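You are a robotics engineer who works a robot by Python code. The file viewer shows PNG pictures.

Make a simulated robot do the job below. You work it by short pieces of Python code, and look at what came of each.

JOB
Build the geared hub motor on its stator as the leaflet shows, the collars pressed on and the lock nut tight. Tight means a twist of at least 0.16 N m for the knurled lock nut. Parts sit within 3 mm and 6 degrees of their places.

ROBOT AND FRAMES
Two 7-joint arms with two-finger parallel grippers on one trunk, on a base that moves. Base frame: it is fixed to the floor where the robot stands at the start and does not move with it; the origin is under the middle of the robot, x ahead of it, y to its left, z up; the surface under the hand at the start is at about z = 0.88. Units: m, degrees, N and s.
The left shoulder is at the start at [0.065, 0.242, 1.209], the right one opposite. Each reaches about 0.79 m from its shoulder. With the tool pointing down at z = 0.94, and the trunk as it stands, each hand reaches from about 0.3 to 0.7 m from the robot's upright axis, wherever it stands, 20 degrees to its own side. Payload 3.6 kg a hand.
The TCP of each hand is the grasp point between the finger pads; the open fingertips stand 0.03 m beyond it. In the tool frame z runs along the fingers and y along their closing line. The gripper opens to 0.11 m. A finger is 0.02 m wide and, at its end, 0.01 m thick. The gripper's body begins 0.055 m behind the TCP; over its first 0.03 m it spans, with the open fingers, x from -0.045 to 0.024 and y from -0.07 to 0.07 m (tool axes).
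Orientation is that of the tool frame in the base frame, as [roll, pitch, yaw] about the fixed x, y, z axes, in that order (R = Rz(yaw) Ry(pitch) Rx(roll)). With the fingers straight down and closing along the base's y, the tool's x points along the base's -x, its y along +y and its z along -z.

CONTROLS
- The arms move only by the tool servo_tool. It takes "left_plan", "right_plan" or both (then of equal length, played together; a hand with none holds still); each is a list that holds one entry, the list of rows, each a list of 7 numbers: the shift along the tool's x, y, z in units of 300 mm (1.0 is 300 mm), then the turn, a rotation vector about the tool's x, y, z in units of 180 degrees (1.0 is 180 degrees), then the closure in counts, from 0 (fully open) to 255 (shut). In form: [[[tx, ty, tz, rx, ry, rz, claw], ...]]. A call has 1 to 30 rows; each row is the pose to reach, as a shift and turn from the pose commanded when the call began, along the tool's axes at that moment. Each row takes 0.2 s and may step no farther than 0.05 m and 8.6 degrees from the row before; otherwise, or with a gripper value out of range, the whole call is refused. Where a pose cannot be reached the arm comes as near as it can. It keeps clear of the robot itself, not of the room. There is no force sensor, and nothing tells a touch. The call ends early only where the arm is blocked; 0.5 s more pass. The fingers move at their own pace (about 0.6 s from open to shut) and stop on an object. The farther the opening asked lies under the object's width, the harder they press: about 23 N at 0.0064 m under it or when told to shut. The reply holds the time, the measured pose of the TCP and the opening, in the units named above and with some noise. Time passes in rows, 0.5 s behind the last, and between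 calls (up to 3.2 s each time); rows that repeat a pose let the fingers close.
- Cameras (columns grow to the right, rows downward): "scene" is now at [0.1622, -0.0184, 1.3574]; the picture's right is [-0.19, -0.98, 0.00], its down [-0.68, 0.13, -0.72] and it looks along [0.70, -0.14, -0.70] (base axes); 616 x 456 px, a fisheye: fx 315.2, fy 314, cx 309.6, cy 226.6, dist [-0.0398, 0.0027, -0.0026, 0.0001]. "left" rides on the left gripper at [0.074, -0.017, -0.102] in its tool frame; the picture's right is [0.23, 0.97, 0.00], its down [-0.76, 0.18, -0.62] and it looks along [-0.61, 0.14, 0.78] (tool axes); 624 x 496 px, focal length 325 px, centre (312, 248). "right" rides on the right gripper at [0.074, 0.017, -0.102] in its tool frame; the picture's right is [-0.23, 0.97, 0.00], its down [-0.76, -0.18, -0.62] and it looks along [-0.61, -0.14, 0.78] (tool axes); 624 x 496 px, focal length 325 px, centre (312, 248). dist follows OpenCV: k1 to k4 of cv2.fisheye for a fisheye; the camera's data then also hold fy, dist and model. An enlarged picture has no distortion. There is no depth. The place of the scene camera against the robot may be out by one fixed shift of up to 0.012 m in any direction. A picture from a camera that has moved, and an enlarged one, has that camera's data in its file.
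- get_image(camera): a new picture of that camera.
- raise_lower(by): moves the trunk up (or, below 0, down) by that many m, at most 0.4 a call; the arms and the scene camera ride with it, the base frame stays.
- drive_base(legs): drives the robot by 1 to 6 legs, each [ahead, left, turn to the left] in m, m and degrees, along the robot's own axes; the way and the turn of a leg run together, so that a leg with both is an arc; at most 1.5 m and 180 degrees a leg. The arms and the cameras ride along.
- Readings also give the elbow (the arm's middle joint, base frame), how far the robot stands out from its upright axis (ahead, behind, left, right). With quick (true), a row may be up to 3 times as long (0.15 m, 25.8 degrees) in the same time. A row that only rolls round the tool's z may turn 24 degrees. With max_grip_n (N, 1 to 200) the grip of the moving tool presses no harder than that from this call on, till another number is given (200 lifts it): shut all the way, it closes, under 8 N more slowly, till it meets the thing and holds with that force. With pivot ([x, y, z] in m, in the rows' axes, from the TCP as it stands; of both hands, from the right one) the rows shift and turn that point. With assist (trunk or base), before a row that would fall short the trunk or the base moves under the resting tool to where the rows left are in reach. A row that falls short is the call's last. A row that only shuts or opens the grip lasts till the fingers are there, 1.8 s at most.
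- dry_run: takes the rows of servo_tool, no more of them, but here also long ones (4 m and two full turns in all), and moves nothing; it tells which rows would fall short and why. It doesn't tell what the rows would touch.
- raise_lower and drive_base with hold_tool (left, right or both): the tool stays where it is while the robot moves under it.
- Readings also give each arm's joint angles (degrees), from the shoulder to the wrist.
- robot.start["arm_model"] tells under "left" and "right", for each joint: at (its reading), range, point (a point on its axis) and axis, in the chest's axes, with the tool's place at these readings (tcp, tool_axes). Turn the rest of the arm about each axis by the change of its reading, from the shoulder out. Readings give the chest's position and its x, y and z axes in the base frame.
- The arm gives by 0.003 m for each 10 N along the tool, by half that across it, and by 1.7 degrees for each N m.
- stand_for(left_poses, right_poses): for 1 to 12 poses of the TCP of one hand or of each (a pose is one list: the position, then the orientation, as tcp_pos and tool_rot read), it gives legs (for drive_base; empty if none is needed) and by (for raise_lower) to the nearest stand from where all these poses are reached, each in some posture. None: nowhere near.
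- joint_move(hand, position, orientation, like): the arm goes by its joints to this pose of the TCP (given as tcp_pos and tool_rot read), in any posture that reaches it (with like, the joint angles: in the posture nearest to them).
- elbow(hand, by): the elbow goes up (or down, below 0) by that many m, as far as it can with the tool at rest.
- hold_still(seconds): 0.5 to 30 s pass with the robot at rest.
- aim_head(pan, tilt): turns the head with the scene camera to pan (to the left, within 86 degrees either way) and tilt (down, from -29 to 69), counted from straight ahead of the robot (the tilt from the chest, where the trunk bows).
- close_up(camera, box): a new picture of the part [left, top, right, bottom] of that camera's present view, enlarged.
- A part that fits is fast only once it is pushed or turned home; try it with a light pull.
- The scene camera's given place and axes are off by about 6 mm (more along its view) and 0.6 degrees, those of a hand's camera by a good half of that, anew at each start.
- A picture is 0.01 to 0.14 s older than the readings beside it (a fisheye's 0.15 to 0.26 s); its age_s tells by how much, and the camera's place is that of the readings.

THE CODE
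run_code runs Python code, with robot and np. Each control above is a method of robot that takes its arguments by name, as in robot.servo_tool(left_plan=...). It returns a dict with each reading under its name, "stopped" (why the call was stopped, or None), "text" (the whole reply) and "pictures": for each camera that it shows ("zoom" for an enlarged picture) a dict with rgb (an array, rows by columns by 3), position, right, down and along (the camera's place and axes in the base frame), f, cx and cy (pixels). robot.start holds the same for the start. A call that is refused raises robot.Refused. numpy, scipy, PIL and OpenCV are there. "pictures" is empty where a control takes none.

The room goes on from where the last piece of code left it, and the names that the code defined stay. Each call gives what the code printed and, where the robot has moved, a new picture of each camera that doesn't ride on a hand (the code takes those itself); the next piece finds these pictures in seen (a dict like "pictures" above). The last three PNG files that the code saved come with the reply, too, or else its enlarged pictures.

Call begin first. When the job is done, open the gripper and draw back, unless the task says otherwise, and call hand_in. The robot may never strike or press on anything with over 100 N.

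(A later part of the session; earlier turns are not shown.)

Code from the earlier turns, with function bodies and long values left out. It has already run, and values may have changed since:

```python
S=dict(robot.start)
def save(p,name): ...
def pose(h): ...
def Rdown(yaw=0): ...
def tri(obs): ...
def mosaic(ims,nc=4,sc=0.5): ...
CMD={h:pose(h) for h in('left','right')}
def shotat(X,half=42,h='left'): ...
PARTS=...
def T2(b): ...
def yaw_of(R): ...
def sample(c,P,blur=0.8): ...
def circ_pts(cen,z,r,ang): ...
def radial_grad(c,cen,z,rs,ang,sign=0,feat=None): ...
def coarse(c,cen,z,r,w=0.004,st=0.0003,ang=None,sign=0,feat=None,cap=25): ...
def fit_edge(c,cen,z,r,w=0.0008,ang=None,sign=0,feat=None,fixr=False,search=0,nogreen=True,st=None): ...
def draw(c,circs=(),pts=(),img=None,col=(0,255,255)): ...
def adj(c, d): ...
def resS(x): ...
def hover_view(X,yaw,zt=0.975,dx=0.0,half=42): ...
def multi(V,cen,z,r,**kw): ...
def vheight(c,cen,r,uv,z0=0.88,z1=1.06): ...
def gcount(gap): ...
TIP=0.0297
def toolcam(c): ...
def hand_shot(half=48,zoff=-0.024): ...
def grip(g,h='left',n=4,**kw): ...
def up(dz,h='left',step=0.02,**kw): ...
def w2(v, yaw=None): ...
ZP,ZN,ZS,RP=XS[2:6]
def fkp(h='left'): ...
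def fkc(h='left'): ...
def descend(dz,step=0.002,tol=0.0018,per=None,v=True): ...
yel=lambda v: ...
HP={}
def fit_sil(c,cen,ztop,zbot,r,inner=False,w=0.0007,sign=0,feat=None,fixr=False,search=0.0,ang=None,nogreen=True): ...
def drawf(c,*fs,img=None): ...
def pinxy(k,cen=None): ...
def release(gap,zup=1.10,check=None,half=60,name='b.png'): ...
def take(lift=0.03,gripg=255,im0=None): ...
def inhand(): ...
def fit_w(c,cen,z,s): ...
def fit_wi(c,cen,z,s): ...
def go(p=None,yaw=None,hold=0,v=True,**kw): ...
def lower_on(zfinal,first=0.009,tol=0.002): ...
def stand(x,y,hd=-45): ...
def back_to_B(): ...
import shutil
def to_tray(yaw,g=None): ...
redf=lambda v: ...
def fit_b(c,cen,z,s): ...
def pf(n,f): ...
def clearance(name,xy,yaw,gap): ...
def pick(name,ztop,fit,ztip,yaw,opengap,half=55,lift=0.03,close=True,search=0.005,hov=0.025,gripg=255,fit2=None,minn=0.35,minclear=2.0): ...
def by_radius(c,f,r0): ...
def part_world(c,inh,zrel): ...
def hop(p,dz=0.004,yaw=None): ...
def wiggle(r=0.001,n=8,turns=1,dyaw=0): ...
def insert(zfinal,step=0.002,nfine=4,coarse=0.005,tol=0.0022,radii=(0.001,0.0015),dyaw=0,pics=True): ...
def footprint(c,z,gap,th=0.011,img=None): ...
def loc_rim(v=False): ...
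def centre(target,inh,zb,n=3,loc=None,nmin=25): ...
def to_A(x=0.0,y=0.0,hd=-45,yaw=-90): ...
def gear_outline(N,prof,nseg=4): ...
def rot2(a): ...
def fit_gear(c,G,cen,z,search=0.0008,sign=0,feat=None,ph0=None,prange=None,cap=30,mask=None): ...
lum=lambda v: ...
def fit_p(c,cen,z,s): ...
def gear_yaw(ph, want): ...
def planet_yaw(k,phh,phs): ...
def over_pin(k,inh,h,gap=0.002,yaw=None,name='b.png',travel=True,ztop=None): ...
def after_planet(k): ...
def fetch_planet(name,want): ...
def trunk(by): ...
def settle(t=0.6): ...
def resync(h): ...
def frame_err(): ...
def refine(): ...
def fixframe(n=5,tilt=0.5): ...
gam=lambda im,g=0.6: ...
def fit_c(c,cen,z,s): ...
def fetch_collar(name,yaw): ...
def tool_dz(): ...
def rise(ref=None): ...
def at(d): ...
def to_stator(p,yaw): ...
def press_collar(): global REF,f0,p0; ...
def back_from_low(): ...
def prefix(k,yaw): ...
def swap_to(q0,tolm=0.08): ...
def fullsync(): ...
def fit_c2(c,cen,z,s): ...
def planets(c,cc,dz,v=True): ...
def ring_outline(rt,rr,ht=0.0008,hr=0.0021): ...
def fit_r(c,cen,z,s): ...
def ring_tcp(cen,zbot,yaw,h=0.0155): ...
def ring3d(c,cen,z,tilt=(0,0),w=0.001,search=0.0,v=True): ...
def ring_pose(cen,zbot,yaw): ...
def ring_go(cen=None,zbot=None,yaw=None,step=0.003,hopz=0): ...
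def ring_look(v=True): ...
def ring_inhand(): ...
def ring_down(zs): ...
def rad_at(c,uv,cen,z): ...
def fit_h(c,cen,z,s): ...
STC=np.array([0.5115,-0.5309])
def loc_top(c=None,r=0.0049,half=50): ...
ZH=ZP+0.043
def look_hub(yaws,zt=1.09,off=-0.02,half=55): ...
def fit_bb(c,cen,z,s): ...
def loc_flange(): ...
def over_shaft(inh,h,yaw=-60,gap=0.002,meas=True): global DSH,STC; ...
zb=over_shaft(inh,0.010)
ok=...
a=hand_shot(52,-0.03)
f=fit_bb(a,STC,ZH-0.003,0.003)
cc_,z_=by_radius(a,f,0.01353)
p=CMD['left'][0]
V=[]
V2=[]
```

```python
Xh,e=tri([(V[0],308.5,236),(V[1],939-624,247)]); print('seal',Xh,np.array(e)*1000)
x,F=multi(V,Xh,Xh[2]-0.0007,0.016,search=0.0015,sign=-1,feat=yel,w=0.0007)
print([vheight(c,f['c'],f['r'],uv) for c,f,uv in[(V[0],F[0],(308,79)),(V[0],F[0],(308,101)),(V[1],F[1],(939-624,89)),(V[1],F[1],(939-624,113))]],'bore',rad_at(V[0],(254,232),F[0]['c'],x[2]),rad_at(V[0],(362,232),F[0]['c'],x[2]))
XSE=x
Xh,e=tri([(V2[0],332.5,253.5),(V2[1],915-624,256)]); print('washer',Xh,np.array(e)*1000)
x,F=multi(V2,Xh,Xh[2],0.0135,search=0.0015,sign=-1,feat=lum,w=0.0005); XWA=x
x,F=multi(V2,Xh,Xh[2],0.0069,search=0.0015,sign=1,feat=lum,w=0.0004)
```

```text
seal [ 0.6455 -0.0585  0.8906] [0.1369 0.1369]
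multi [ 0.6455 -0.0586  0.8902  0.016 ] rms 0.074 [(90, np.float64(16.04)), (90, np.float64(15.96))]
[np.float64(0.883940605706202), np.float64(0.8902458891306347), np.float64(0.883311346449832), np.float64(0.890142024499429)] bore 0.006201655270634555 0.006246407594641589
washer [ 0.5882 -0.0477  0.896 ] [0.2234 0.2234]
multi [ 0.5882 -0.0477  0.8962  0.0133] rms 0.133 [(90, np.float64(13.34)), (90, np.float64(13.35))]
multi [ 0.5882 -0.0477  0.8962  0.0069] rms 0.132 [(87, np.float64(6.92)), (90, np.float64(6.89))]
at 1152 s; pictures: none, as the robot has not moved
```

```python
PARTS['seal']=(0.6455,-0.0586); PARTS['washer']=(0.5882,-0.0477)
def fit_s(c,cen,z,s): return fit_edge(c,cen,z-0.0007,0.016,search=s,sign=-1,feat=yel,w=0.0006)
pick('seal',0.8909,fit_s,0.8856,-75,0.042,half=52)
c,f=inhand(); inh,zr=by_radius(c,f,0.016); zr+=0.0007; print(inh*1000,zr,HP['zrel']); inh=0.6*inh+0.4*f['c']; HP['zrel']=0.6*zr+0.4*HP['zrel']; PARTS.pop('seal')
def carry(yaw=-60):
    p0=CMD['left'][0]; go([p0[0],p0[1],0.99],v=False); go([0.50,min(-0.05,p0[1]),1.08],v=False); go([0.47,-0.38,1.12],yaw)
carry(); zb=over_shaft(inh,0.008)
```

```text
t=1155.6 cmd [ 0.6455 -0.0586  0.9403] yaw -75.0 err [ 0.4 -0.3  2.2] gap 0.0419 q [118.8, 106.6, -117.1, 94.6, 114.8, -101.0, -9.1] elbow [0.3928, 0.0826, 1.1642]
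hover [644.86 -58.74] r 15.934 n 88/90 rms 0.040
clear (9.4, 'washer')
lag [(4.0, [-0.3, -0.1, -0.0]), (8.0, [-0.5, -0.2, -0.2]), (12.0, [0.3, -0.8, 0.2])]
low [0.09 0.55] r 15.948 n 84/90 rms 0.041
gap 0.0308
in hand [0.45 0.24] r 16.014 n 77/90 rms 0.043
in hand [0.45 0.24] r 16.009 n 69/90 rms 0.048
gap 0.0308
in hand [0.45 0.25] r 16.009 n 69/90 rms 0.048
[0.4085 0.2382] -0.02432582909502482 -0.024399999999999977
t=1169.0 cmd [ 0.47 -0.38  1.12] yaw -60.0 err [1.7 1.1 0.2] gap 0.0308 q [101.3, 61.9, -72.0, 122.0, 154.0, -136.2, 98.2] elbow [0.5228, -0.1098, 1.2201]
fix z 0.17 tilt [-0.06 -0.3  -0.1 ] fk [-0.12 -0.39 -0.1 ]
top [ 510.81 -531.52] 5.01 76 flange [ 510.18 -531.71] 0.48 87
top [ 511.1  -531.46] 4.98 79 flange [ 510.52 -531.66] 0.14 87
DSH [0.6019 0.1938]
   off(tool) [-0.63 -1.04] dz 0.32 n 116
   off(tool) [0.18 0.52] dz 0.06 n 116
   off(tool) [-0.77  1.12] dz 0.35 n 115
at 1185 s; pictures: scene, a.png, c.png, b.png
```

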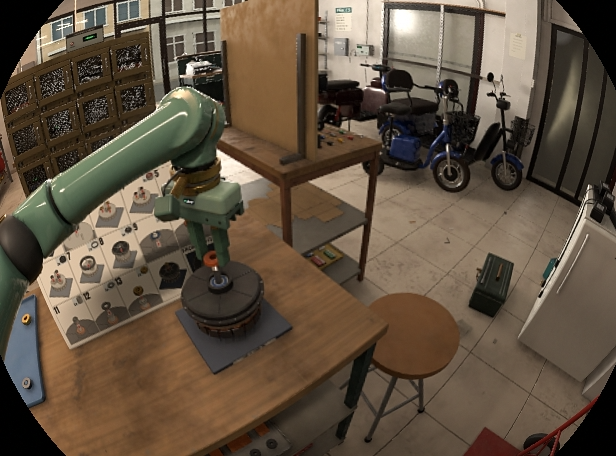

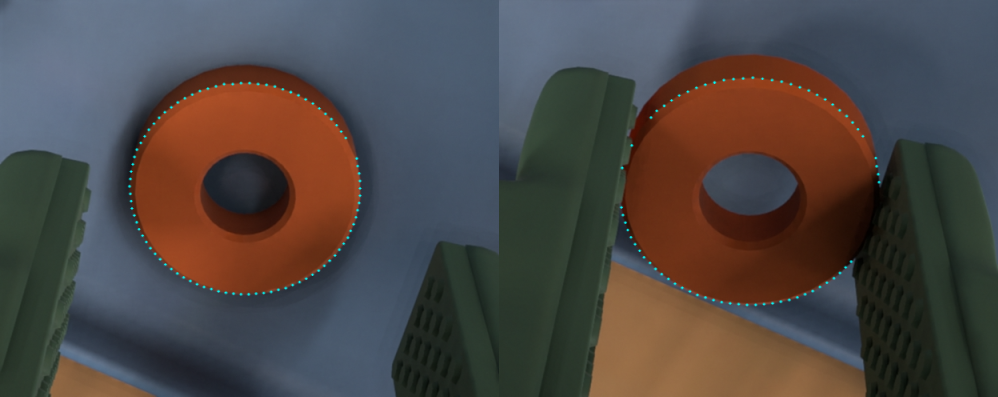

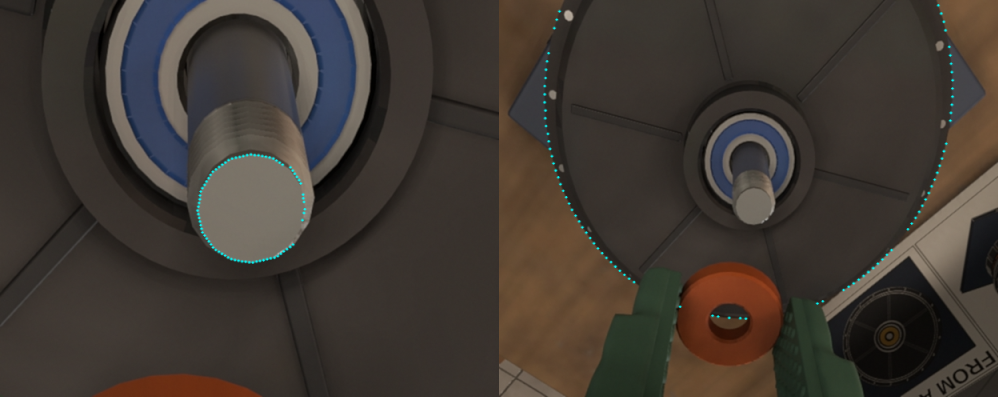

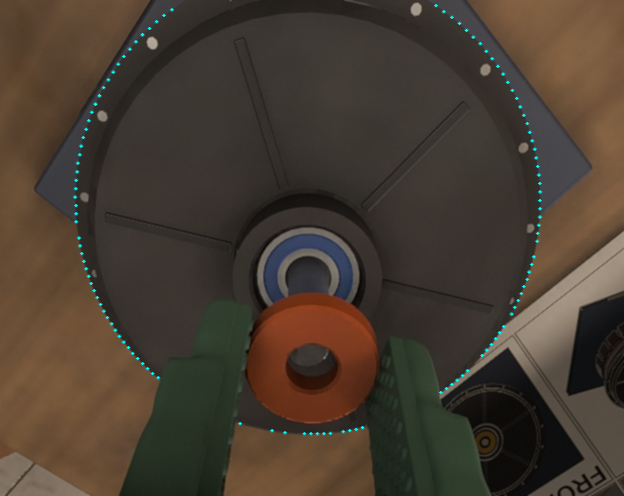

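```python
ok=insert(ZH+0.002-zb); shutil.copy('a.png','c.png')
if ok: ok=insert(ZH+0.0008+TIP,step=0.002,nfine=2,coarse=0.002,pics=False)
c,f=inhand(); a0=hand_shot(52,-0.026)
if ok:
    up(0.001,hold=1,v=False); grip(gcount(0.040)); settle(1.0)
    a=hand_shot(52,-0.026); save(mosaic([a0,a],2,1),'a.png')
    f=fit_s(a,STC,ZP+0.048,0.003); pf('s',f); cc_,z_=by_radius(a,f,0.016); print(cc_,z_+0.0007-ZP)
save(robot.close_up(camera='scene',box=[185,245,255,315])['pictures']['zoom'],'b.png')
```

```text
insert True [(2.0, 0.6), (4.0, 0.0), (6.0, 0.3), (8.0, 0.1), (13.0, 0.4), (18.0, 1.4), (23.0, 0.2), (28.0, 1.1), (33.0, 0.4), (38.0, 0.1), (40.8, 0.5)]
insert True [(2.0, 0.1), (3.9, 1.6)]
in hand [0.56 0.23] r 16.044 n 67/90 rms 0.044
gap 0.0399
s [ 511.19 -531.31] r 16.071 n 78/90 rms 0.036
[ 0.511  -0.5311] 0.04859458446766196
at 1204 s; pictures: scene, c.png, a.png, b.png
```

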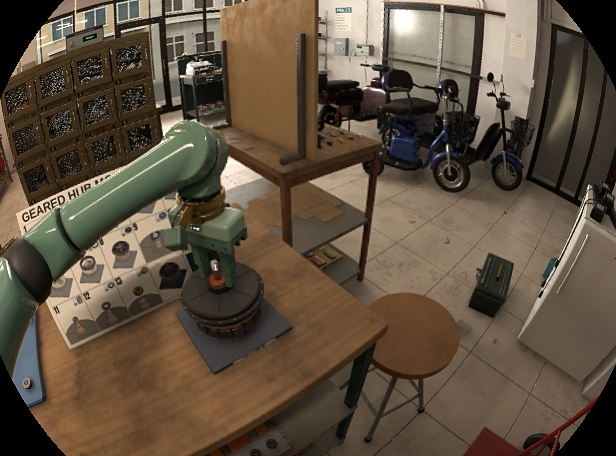

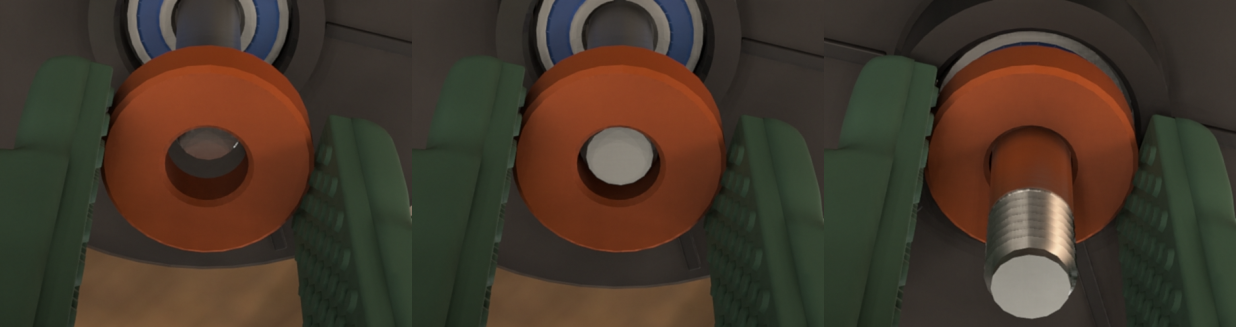

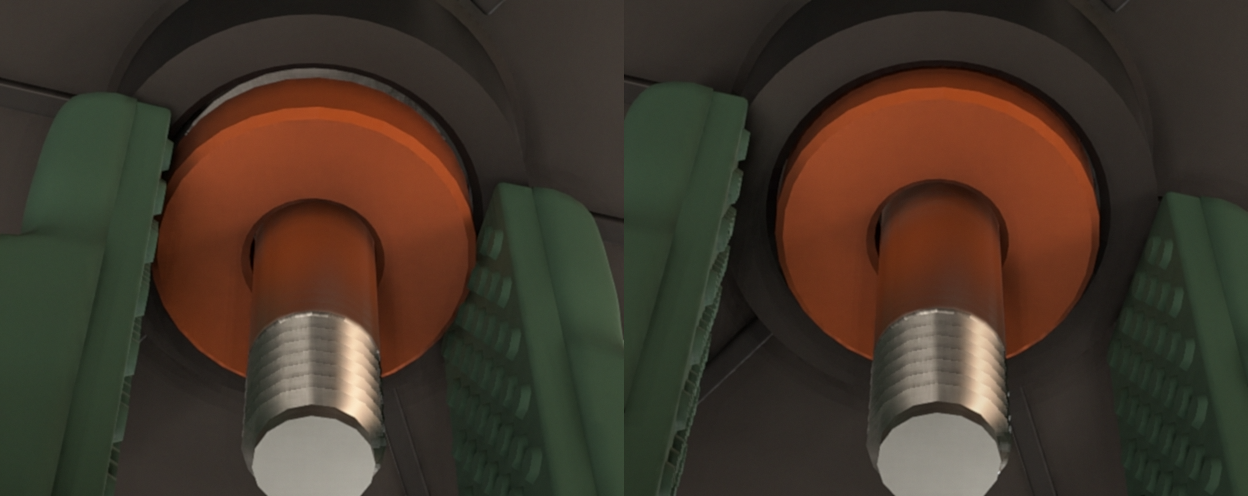

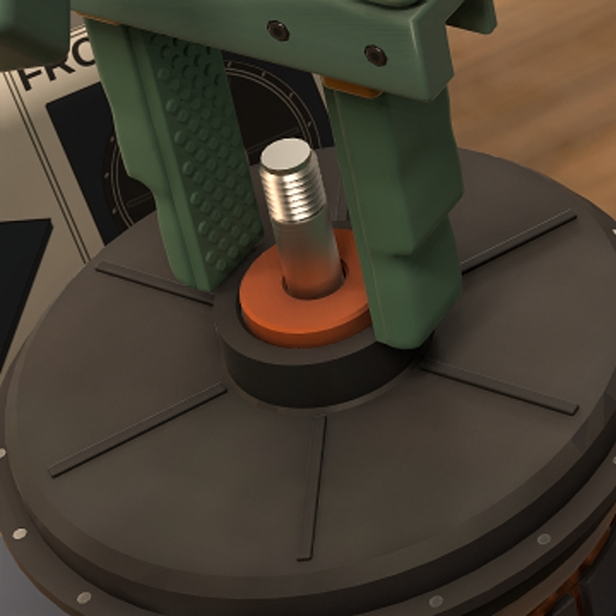

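```python
pxy=CMD['left'][0][:2].copy()
go(np.r_[pxy,ZP+0.0485+TIP+0.006],step=0.005,v=False); grip(gcount(0.0175)); settle()
f0=fkc(); z0=CMD['left'][0][2]
for d in(0.004,0.007,0.010,0.013):
    go(np.r_[pxy,z0-d],step=0.002,hold=1,v=False); print(d,'moved',((fkc()-f0)*1000).round(1),'fingertip over plate',round((pose('left')[0][2]-0.0009-TIP-ZP)*1000,1))
a0=hand_shot(52,-0.03)
go(np.r_[pxy,z0+0.004],step=0.005,hold=1,v=False); grip(gcount(0.04))
a=hand_shot(52,-0.035); f=fit_s(a,STC,ZP+0.048,0.003); pf('s',f); cc_,z_=by_radius(a,f,0.016); print(cc_,z_+0.0007-ZP)
save(mosaic([a0,a],2,1),'a.png')
save(robot.close_up(camera='scene',box=[185,245,255,315])['pictures']['zoom'],'b.png')
```

```text
gap 0.0171
0.004 moved [ 0.  -0.1 -2.6] fingertip over plate 50.0
0.007 moved [-0.2 -1.  -4.7] fingertip over plate 49.9
0.01 moved [ 0.6 -0.7 -4.8] fingertip over plate 49.9
0.013 moved [ 1.1 -0.9 -4.2] fingertip over plate 49.9
gap 0.0398
s [ 511.45 -532.3 ] r 16.114 n 78/90 rms 0.038
[ 0.5111 -0.5319] 0.04904897409137765
at 1215 s; pictures: scene, a.png, b.png
```

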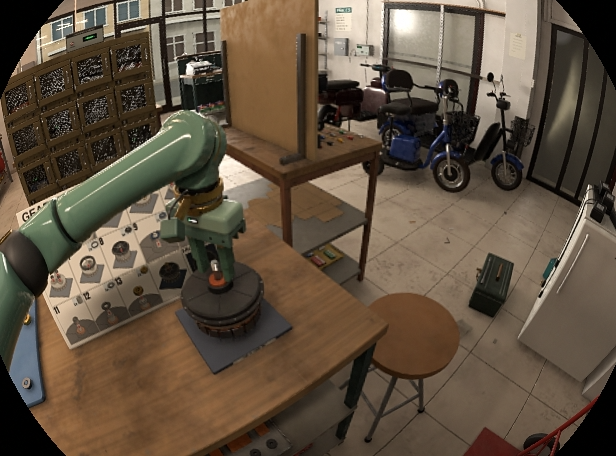

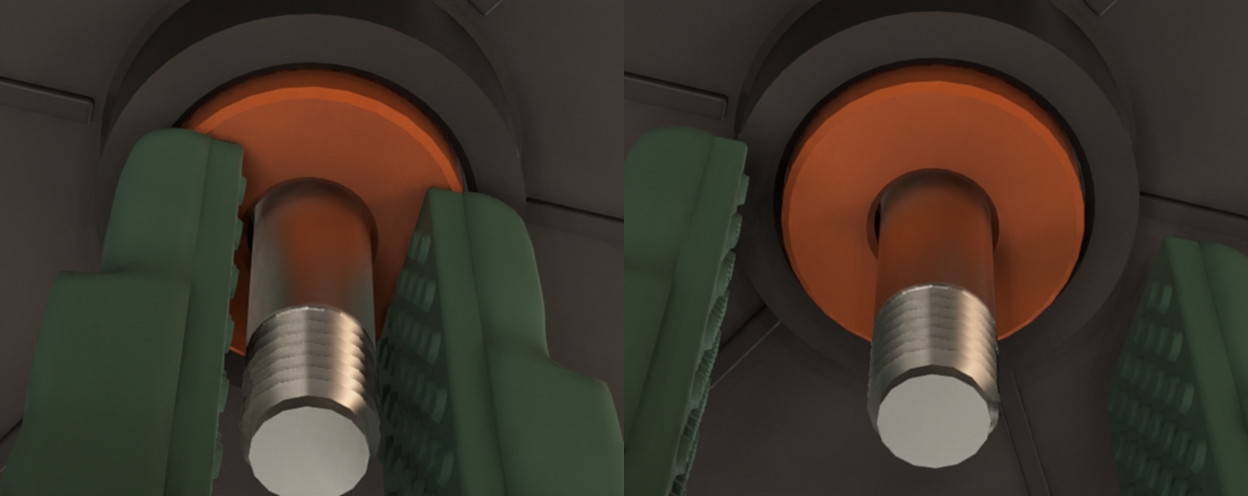

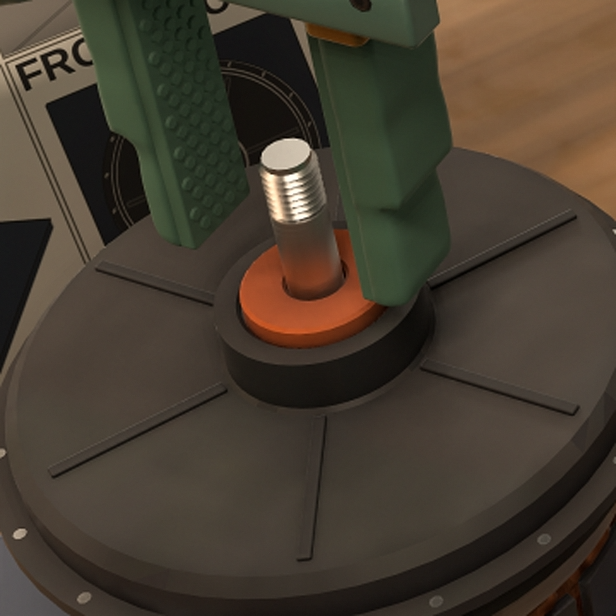

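```python
go(np.r_[pxy,1.10],v=False); to_A(0,-0.03,yaw=-60)
X=np.array([0.703,0.249,0.903]); V=[]
go([0.60,0.22,1.02],g=0,v=False)
for yw in(0,-170):
    go(np.r_[X[:2],0.97]+Rdown(yw)[:,0]*0.01,yw,hold=1); V.append(shotat(X,42))
save(mosaic([gam(c,0.8) for c in V],2,1),'a.png')
```

```text
base [ -0.0054  -0.0293 -44.8   ] tcp [0.4942 0.1199 1.08  ] -59.88
t=1226.7 cmd [0.693 0.249 0.97 ] yaw 0.0 err [1.2 0.1 0.6] gap 0.11 q [94.6, 99.3, -94.5, 77.3, 122.5, -99.2, 53.1] elbow [0.4181, 0.3313, 1.1989]
t=1232.5 cmd [0.7128 0.2507 0.97  ] yaw -170.0 err [ 1.7 -1.   1.5] gap 0.11 q [98.5, 95.2, -98.3, 70.1, 122.9, -99.9, -119.7] elbow [0.4349, 0.3162, 1.1963]
at 1233 s; pictures: scene, a.png
```

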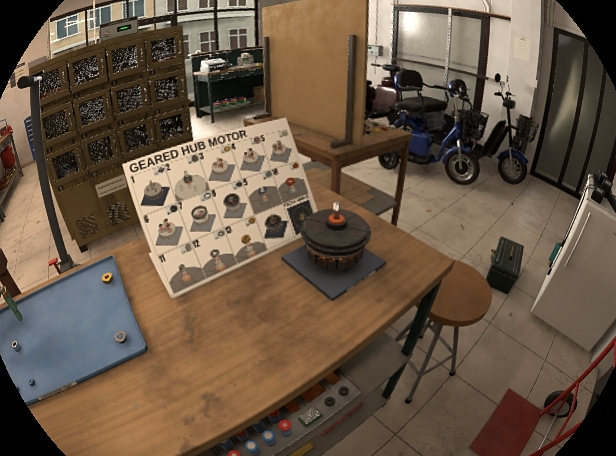

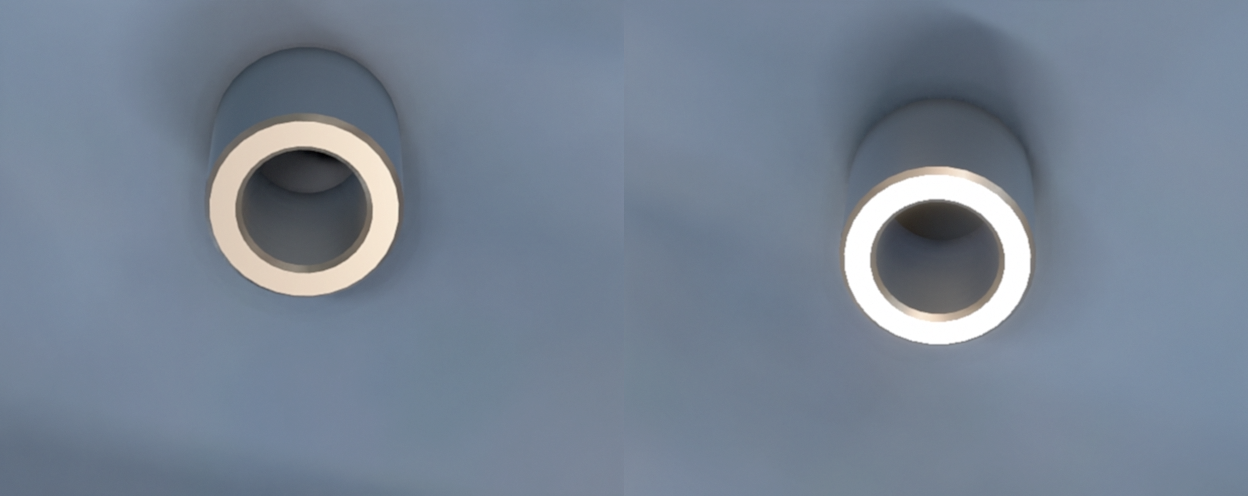

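```python
Xh,e=tri([(V[0],304,209),(V[1],937.5-624,260)]); print('sleeve',Xh,np.array(e)*1000)
x,F=multi(V,Xh,Xh[2],0.0095,search=0.0015,sign=-1,feat=lum,w=0.0005)
x2,F2=multi(V,Xh,Xh[2],0.0068,search=0.0015,sign=1,feat=lum,w=0.0004)
zb_s=[vheight(c,f['c'],0.010,uv) for c,f,uv in[(V[0],F[0],(305,47)),(V[1],F[1],(940-624,99))]]; print(zb_s)
PARTS['sleeve']=tuple(x[:2]); ZSL=float(x[2]); HSL=ZSL-np.mean(zb_s)+0.0005; print(ZSL,HSL)
def fit_sl(c,cen,z,s): return fit_edge(c,cen,z,0.0068,search=s,sign=1,feat=lum,w=0.0004)
pick('sleeve',ZSL,fit_sl,ZSL-0.013,-60,0.032,half=45)
c,f=inhand(); inh,zr=by_radius(c,f,x2[3]); print(inh*1000,zr,HP['zrel'])
```

```text
sleeve [0.7005 0.2479 0.9002] [0.1645 0.1645]
multi [0.7005 0.2479 0.9006 0.0094] rms 0.147 [(90, np.float64(9.43)), (89, np.float64(9.47))]
multi [0.7005 0.2479 0.9006 0.0069] rms 0.147 [(90, np.float64(6.87)), (86, np.float64(6.86))]
[np.float64(0.8828653559709563), np.float64(0.8828181051061695)]
0.9005831461447976 0.018241415606234657
t=1237.1 cmd [0.7005 0.2479 0.9423] yaw -60.0 err [1.6 0.5 0.5] gap 0.0321 q [87.4, 96.5, -94.5, 73.4, 122.3, -90.9, -12.0] elbow [0.4293, 0.3214, 1.1999]
hover [700.67 246.92] r 6.728 n 70/90 rms 0.073
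clear (82.2, 'wB')
lag [(4.0, [0.2, -1.1, 0.0]), (8.0, [-0.1, 0.2, -0.2]), (12.0, [-0.2, 0.1, 0.0])]
low [-0.4  0.3] r 6.752 n 79/90 rms 0.088
gap 0.0192
in hand [-0.36  0.2 ] r 6.727 n 68/90 rms 0.068
in hand [-0.56  0.29] r 6.902 n 78/90 rms 0.020
gap 0.0192
in hand [-0.56  0.29] r 6.902 n 78/90 rms 0.021
[-1.1097  0.1657] -0.015796529961434755 -0.016699999999999937
at 1246 s; pictures: scene, a.png
```

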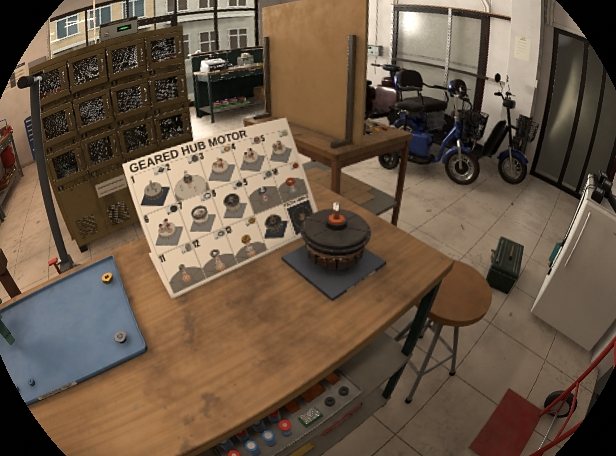

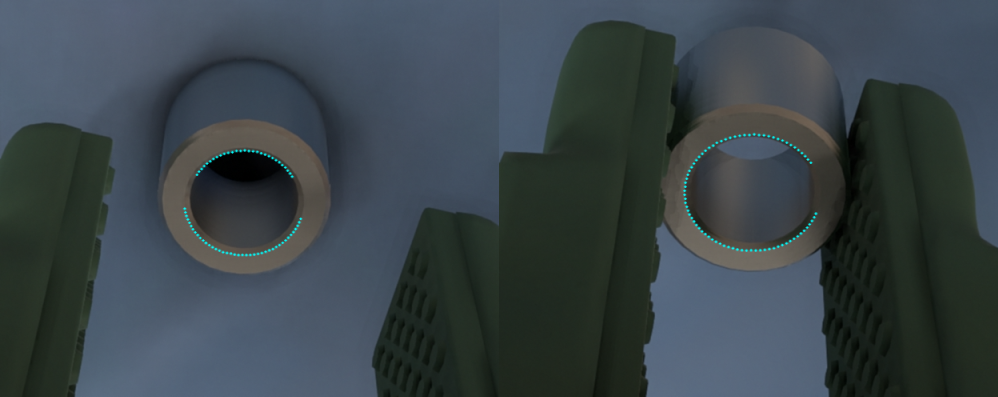

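```python
inh=np.array([-0.00062,0.00026]); HP['zrel']=-0.0166; PARTS.pop('sleeve')
back_to_B(); go([0.47,-0.38,1.12],-60)
zb=over_shaft(inh,0.018)
ok=insert(ZP+0.0490+0.0005-zb); c,f=inhand()
save(robot.close_up(camera='scene',box=[185,240,255,310])['pictures']['zoom'],'b.png')
```

```text
base [  0.0006  -0.299  -44.4   ] tcp [ 0.5059 -0.0293  1.08  ] -59.69
t=1254.1 cmd [ 0.47 -0.38  1.12] yaw -60.0 err [ 0.4  0.  -0.3] gap 0.0192 q [98.0, 60.7, -68.2, 122.2, 155.8, -139.4, 101.8] elbow [0.5262, -0.1149, 1.213]
fix z 0.69 tilt [-0.   0.  -0.3] fk [ 0.04  0.03 -0.37]
top [ 512.41 -530.16] 5.0 79 flange [ 511.99 -530.37] 0.26 93
top [ 512.5  -530.13] 5.0 78 flange [ 512.06 -530.31] 0.3 91
DSH [0.436  0.1904]
   off(tool) [-1.33 -0.18] dz 0.35 n 119
   off(tool) [0.73 0.1 ] dz 0.29 n 115
   off(tool) [-0.26  0.23] dz 0.43 n 114
insert True [(2.0, -0.7), (4.0, 0.0), (6.0, -0.4), (8.0, -0.0), (13.0, 0.2), (18.0, 0.3), (23.0, 0.6), (28.0, 0.4), (33.0, -0.8), (36.3, 0.2)]
in hand [-0.52  0.3 ] r 6.9 n 60/90 rms 0.025
at 1283 s; pictures: scene, c.png, a.png, b.png
```

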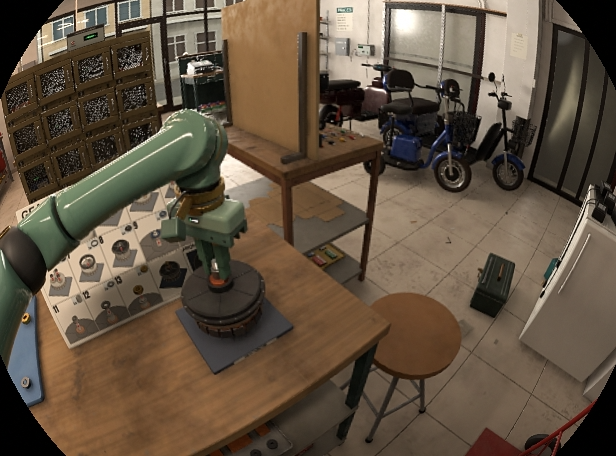

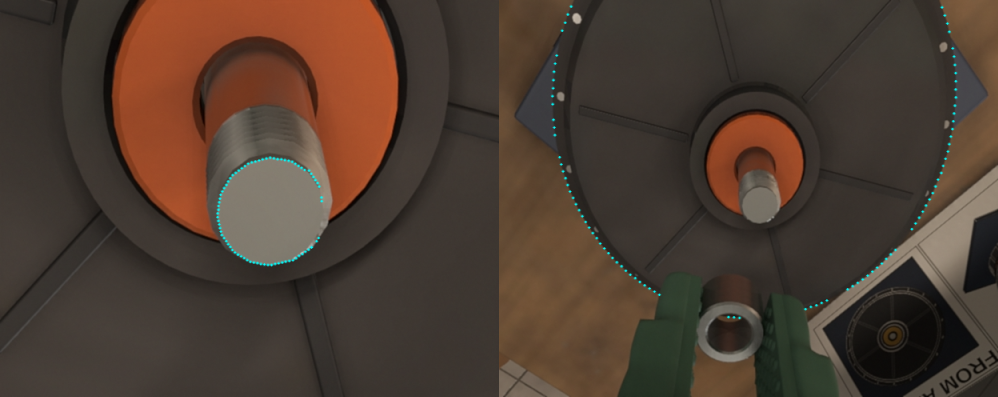

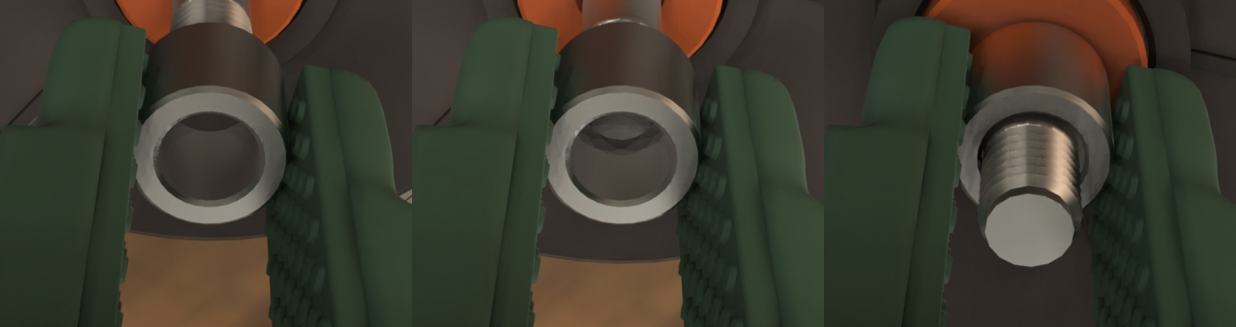

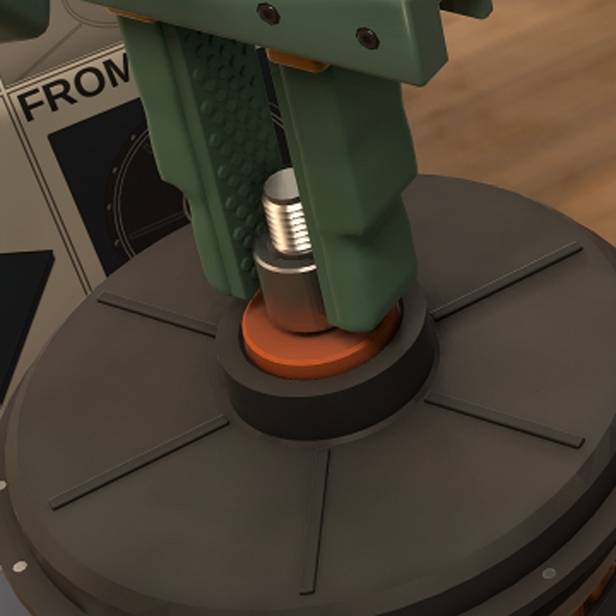

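```python
p=CMD['left'][0].copy(); f0=fkc(); go(p-[0,0,0.004],step=0.002,hold=1,v=False); print('moved',(fkc()-f0)*1000); go(p-[0,0,0.0005],hold=1,v=False)
grip(gcount(0.032)); go(p+[0,0,0.03],step=0.015,v=False); to_tray(-60)
def fit_sw(c,cen,z,s): return fit_edge(c,cen,z,0.0134,search=s,sign=-1,feat=yel,w=0.0005)
def fit_swi(c,cen,z,s): return fit_sil(c,cen,z-0.0006,z-0.0024,0.0064,inner=True,sign=1,feat=yel,search=s)
pick('washer',0.896,fit_sw,0.890,-60,0.040,half=50,fit2=fit_swi)
c,f=inhand(); inh=f['c']; g=fit_sw(c,inh,HP['zrel'],0.001); pf('outer',g); PARTS.pop('washer')
```

```text
moved [ 0.4871 -0.4937 -1.4463]
gap 0.0322
t=1294.5 cmd [ 0.5882 -0.0477  0.9447] yaw -60.0 err [ 1.4 -0.6  0.6] gap 0.0399 q [122.9, 118.5, -115.0, 109.2, 114.5, -111.6, 13.8] elbow [0.3466, 0.1069, 1.1363]
hover [587.48 -45.92] r 13.777 n 83/90 rms 0.074
clear (17.2, 'rim')
lag [(4.0, [-0.2, -0.1, -0.2]), (8.0, [0.2, 0.6, -0.2]), (12.0, [0.3, 0.8, -0.4])]
low [ 0.68 -0.25] r 13.377 n 59/90 rms 0.035
gap 0.0267
in hand [-0.19  0.35] r 6.371 n 80/120 rms 0.088
in hand [0.18 0.23] r 6.407 n 98/120 rms 0.047
gap 0.0267
in hand [0.18 0.23] r 6.403 n 97/120 rms 0.046
outer [0.41 0.14] r 13.411 n 50/90 rms 0.092
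at 1304 s; pictures: scene, a.png
```

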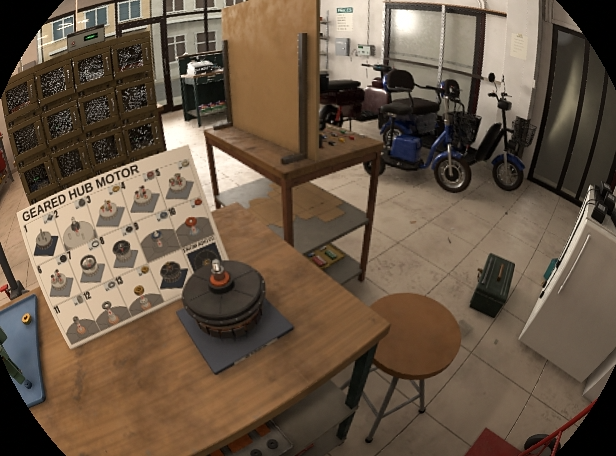

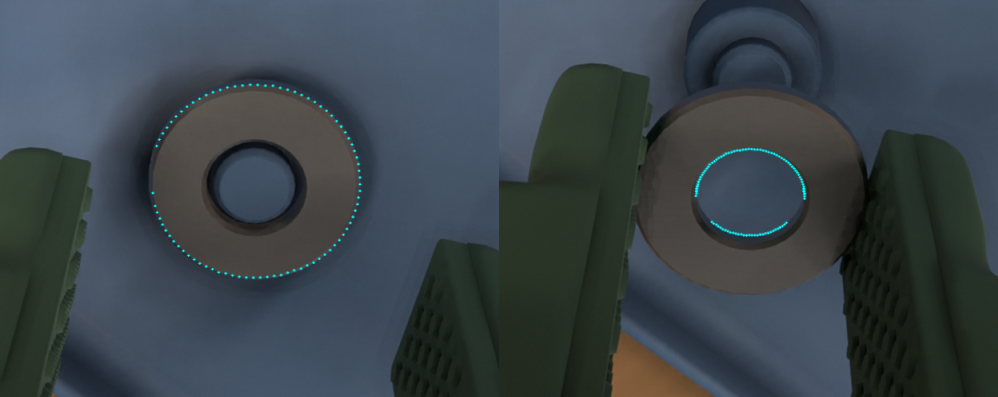

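```python
inh=np.array([0.00028,0.0002]); carry(); zb=over_shaft(inh,0.003)
ok=insert(ZP+0.0668+0.0005-zb); c,f=inhand()
save(robot.close_up(camera='scene',box=[185,240,255,310])['pictures']['zoom'],'b.png')
```

```text
t=1308.8 cmd [ 0.47 -0.38  1.12] yaw -60.0 err [ 0.1  0.5 -0.6] gap 0.0267 q [100.8, 61.3, -70.7, 122.2, 155.4, -137.4, 99.7] elbow [0.5257, -0.1102, 1.2183]
fix z 0.09 tilt [-0.1   0.17 -0.3 ] fk [-0.1   0.14 -0.23]
top [ 512.52 -531.56] 4.99 76 flange [ 512.09 -531.72] 0.47 94
top [ 512.57 -531.33] 4.99 76 flange [ 512.18 -531.55] 0.39 94
DSH [0.4162 0.1866]
   off(tool) [0.53 0.04] dz 0.46 n 114
   off(tool) [-0.42 -0.39] dz 0.39 n 107
   off(tool) [ 0.56 -0.22] dz 0.37 n 110
insert True [(2.0, 0.0), (4.0, -0.0), (6.0, -0.0), (8.0, 0.7), (13.0, 0.2), (18.0, -0.3), (18.5, 0.7)]
in hand [ 1.08 -2.69] r 6.382 n 38/120 rms 0.104
at 1333 s; pictures: scene, c.png, a.png, b.png
```

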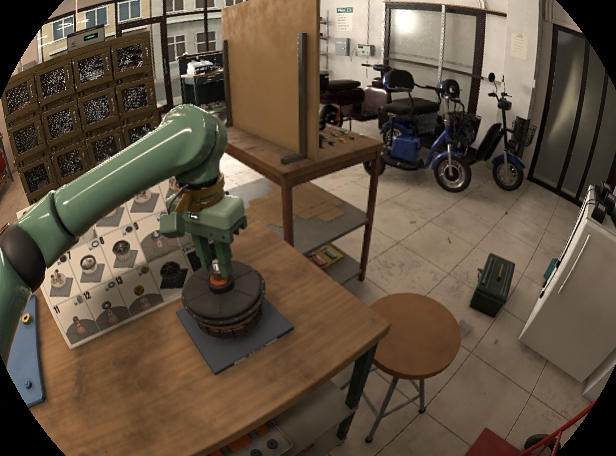

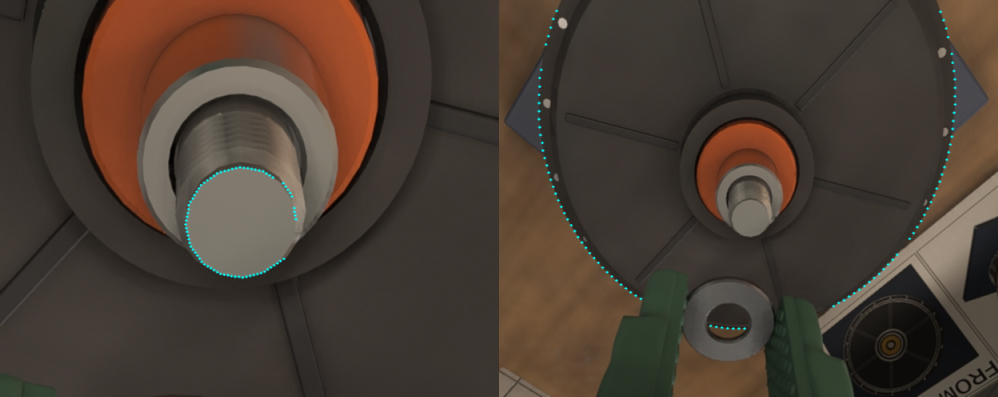

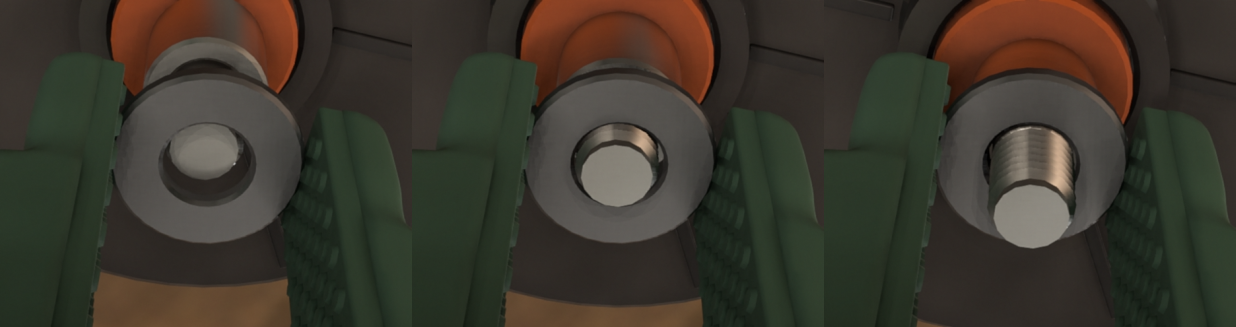

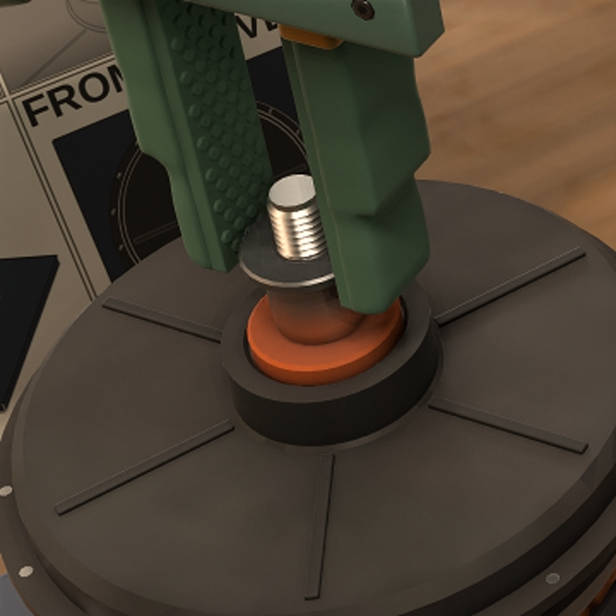

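```python
p=CMD['left'][0].copy(); grip(gcount(0.038)); go(p+[0,0,0.03],step=0.015,hold=1,v=False)
c=shotat([*STC,ZP+0.07],45); f=fit_edge(c,STC,ZP+0.070,0.0134,search=0.002,w=0.0004); pf('washer',f)
go([p[0],p[1],1.11],v=False); go([0.47,-0.40,1.12],-60,g=0,hold=1)
a=robot.close_up(camera='scene',box=[195,248,240,293])['pictures']['zoom']; save(a,'c.png')
stand(0.025,-0.13)
go([0.55,-0.12,1.08],-60); go([0.68,-0.06,1.02],-60)
X=np.array([0.791,-0.058,0.896]); V=[]
for yw in(0,-170):
    go(np.r_[X[:2],0.96]+Rdown(yw)[:,0]*0.005,yw,hold=1); V.append(shotat(X,45))
save(mosaic(V,2,1),'a.png')
```

```text
gap 0.0378
washer [ 512.77 -531.04] r 13.453 n 68/90 rms 0.027
t=1338.0 cmd [ 0.47 -0.4   1.12] yaw -60.0 err [-0.4 -1.5  0.6] gap 0.1098 q [103.8, 57.8, -75.7, 119.3, 151.6, -133.2, 97.1] elbow [0.5266, -0.1298, 1.2277]
base [  0.0263  -0.1288 -44.7   ] tcp [ 0.4938 -0.2343  1.12  ] -60.33
t=1342.6 cmd [ 0.55 -0.12  1.08] yaw -60.0 err [ 0.7  0.2 -0.3] gap 0.1098 q [92.7, 82.0, -70.5, 124.1, 143.2, -128.0, 72.8] elbow [0.5078, 0.1627, 1.2064]
t=1343.8 cmd [ 0.68 -0.06  1.02] yaw -60.0 err [1.8 0.7 0.5] gap 0.1098 q [81.7, 84.0, -70.8, 97.5, 126.7, -114.3, 35.6] elbow [0.503, 0.1688, 1.1939]
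t=1346.3 cmd [ 0.786 -0.058  0.96 ] yaw 0.0 err [ 1.6 -0.7  1.8] gap 0.1098 q [80.2, 67.7, -72.6, 60.7, 117.5, -106.3, 70.5] elbow [0.538, 0.0939, 1.1647]
t=1352.1 cmd [ 0.7959 -0.0571  0.96  ] yaw -170.0 err [ 1.3 -1.3  1.5] gap 0.1098 q [73.3, 64.2, -58.7, 56.3, 112.7, -111.8, -99.6] elbow [0.5405, 0.0797, 1.1508]
at 1352 s; pictures: scene, c.png, a.png
```

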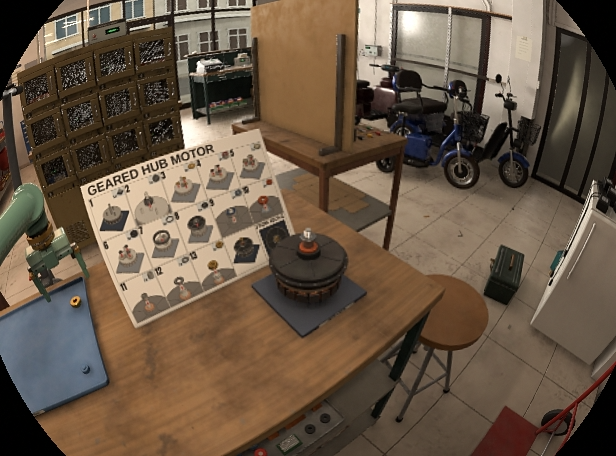

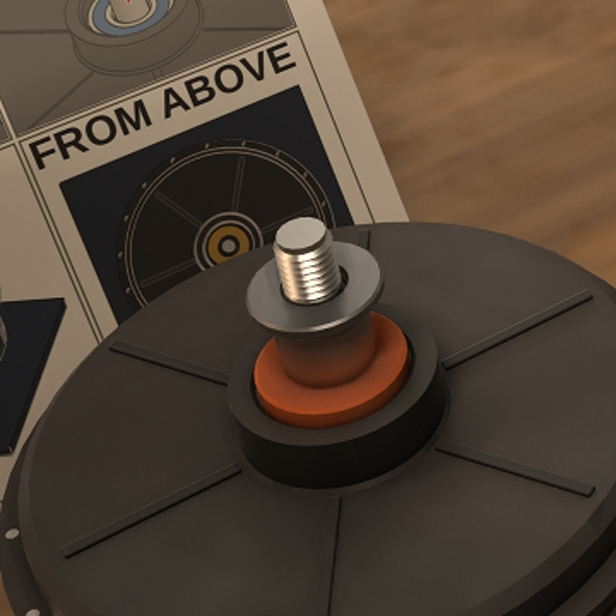

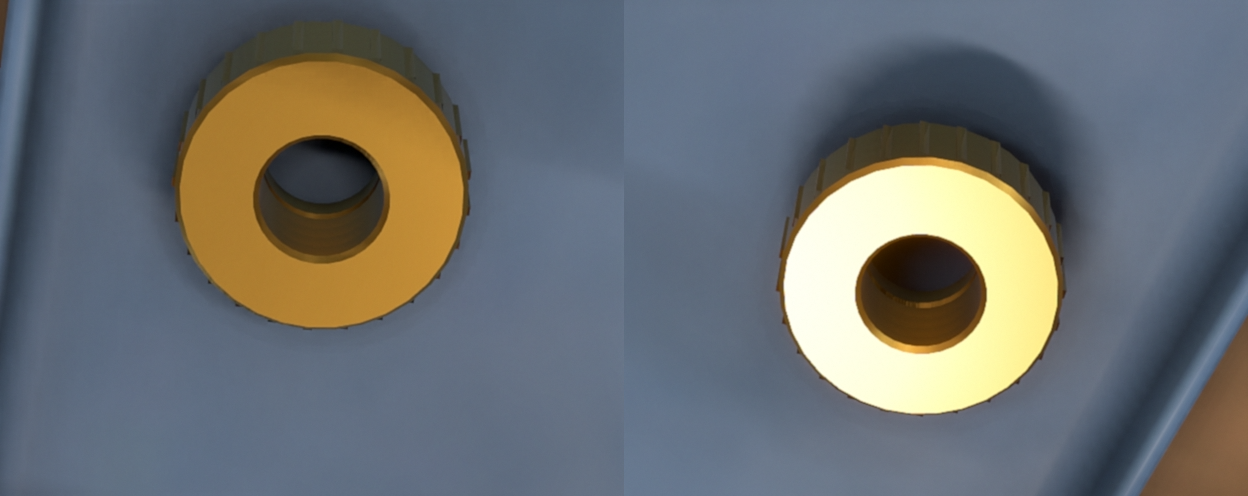

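```python
Xh,e=tri([(V[0],321.5,199),(V[1],921-624,293)]); print('nut',Xh,np.array(e)*1000)
x,F=multi(V,Xh,Xh[2],0.0145,search=0.0015,sign=-1,feat=lum,w=0.0005)
x2,F2=multi(V,Xh,Xh[2],0.0068,search=0.0015,sign=1,feat=lum,w=0.0004)
zb_s=[vheight(c,f['c'],0.015,uv) for c,f,uv in[(V[0],F[0],(322,21)),(V[1],F[1],(921-624,123))]]; print(zb_s)
PARTS['nut']=tuple(x[:2]); ZNU=float(x[2]); HN=ZNU-np.mean(zb_s)+0.0005; print(ZNU,HN)
def fit_n(c,cen,z,s): return fit_edge(c,cen,z,0.0068,search=s,sign=1,feat=lum,w=0.0004)
def fit_no(c,cen,z,s): return fit_edge(c,cen,z-0.0005,0.015,search=s,sign=-1,feat=yel,w=0.0005)
pick('nut',ZNU,fit_no,ZNU-0.0092,-90,0.042,half=50)
c,f=inhand(); g=fit_n(c,f['c'],HP['zrel'],0.001); pf('hole',g); print(by_radius(c,f,0.015),by_radius(c,g,x2[3]),HP['zrel']); save(drawf(c,f,g),'b.png')
```

```text
nut [ 0.7856 -0.0584  0.896 ] [0.2409 0.2409]
multi [ 0.7856 -0.0584  0.8964  0.0144] rms 0.139 [(90, np.float64(14.43)), (90, np.float64(14.47))]
multi [ 0.7856 -0.0584  0.8964  0.0069] rms 0.138 [(84, np.float64(6.98)), (90, np.float64(6.96))]
[np.float64(0.8865559729624855), np.float64(0.8865582312984154)]
0.8964023481517884 0.010345246021338073
t=1355.9 cmd [ 0.7856 -0.0584  0.9419] yaw -90.0 err [ 1.8 -1.5  2. ] gap 0.042 q [72.4, 66.4, -63.7, 60.5, 113.4, -105.9, -19.8] elbow [0.5365, 0.0884, 1.151]
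hover [785.72 -57.86] r 14.876 n 84/90 rms 0.059
clear (19.6, 'rim')
lag [(4.0, [0.5, 0.3, 0.3]), (8.0, [0.5, 0.1, 0.3]), (12.0, [0.3, 0.3, -0.1])]
low [ 0.54 -0.32] r 14.917 n 75/90 rms 0.069
gap 0.029
in hand [0.42 0.29] r 14.925 n 62/90 rms 0.072
in hand [0.42 0.26] r 14.929 n 61/90 rms 0.077
gap 0.029
in hand [0.42 0.26] r 14.928 n 61/90 rms 0.075
hole [0.56 0.3 ] r 7.001 n 71/90 rms 0.029
(array([0.0008, 0.0003]), np.float64(-0.02161869807467956)) (array([-0.    ,  0.0002]), np.float64(-0.01955520601629948)) -0.020499999999999963
at 1366 s; pictures: scene, a.png, b.png
```

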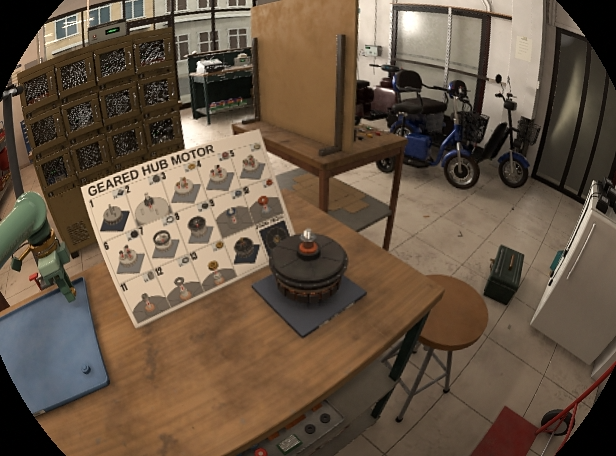

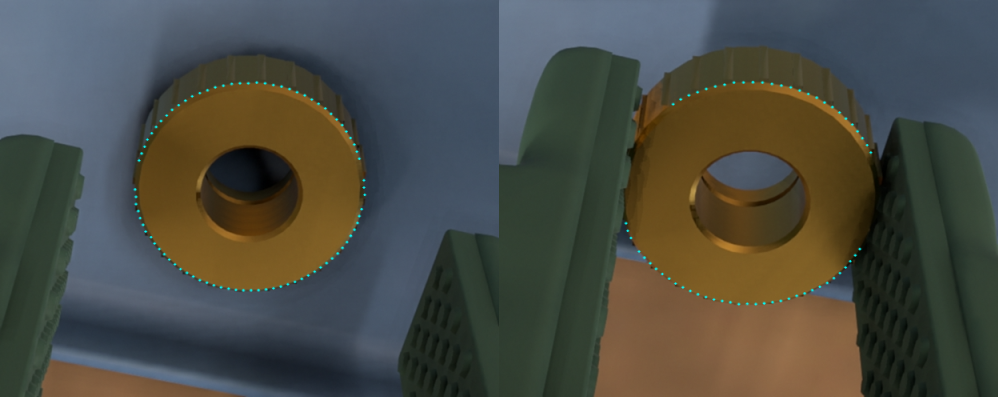

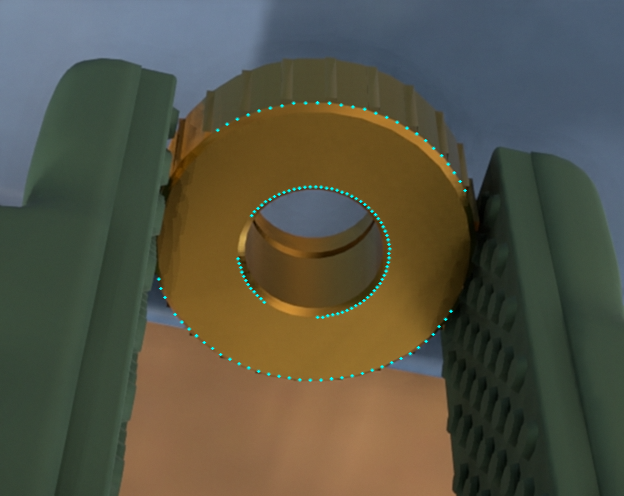

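```python
inh=np.array([0.0005,0.00028]); HP['zrel']=-0.0206; PARTS.pop('nut')
go([0.785,-0.058,1.0],v=False); go([0.66,-0.07,1.03],-60,v=False); go([0.55,-0.13,1.08],v=False); go([0.495,-0.23,1.12],hold=1); stand(0,-0.30)
zb=over_shaft(inh,0.013,yaw=-10)
print(S['left_joint angles'])
ok=insert(ZS-0.008-zb,nfine=5,radii=(0.001,))
save(robot.close_up(camera='scene',box=[185,235,255,305])['pictures']['zoom'],'b.png')
```

```text
t=1370.7 cmd [ 0.495 -0.23   1.12 ] yaw -60.0 err [ 0.   0.4 -0.7] gap 0.029 q [101.5, 58.3, -73.4, 119.7, 152.3, -135.0, 98.5] elbow [0.5538, 0.0374, 1.2257]
base [ -0.0005  -0.3005 -44.6   ] tcp [ 0.4693 -0.4006  1.12  ] -59.9
fix z -0.14 tilt [-0.07 -0.39 -0.17] fk [-0.11 -0.32 -0.16]
top [ 511.17 -531.9 ] 4.96 81 flange [ 510.95 -532.15] 0.15 96
top [ 511.08 -531.23] 4.95 81 flange [ 510.89 -531.42] 0.12 97
DSH [0.1993 0.2223]
   off(tool) [ 0.78 -0.27] dz 0.14 n 107
   off(tool) [-0.84  0.39] dz 0.12 n 108
   off(tool) [-0.33 -0.2 ] dz 0.06 n 110
[100.4, 37.3, -84.5, 90.3, 133.9, -120.6, 129.2]
insert True [(2.0, -0.0), (4.0, 0.5), (6.0, 0.3), (8.0, 0.0), (10.0, 2.1)]
at 1396 s; pictures: scene, c.png, a.png, b.png
```

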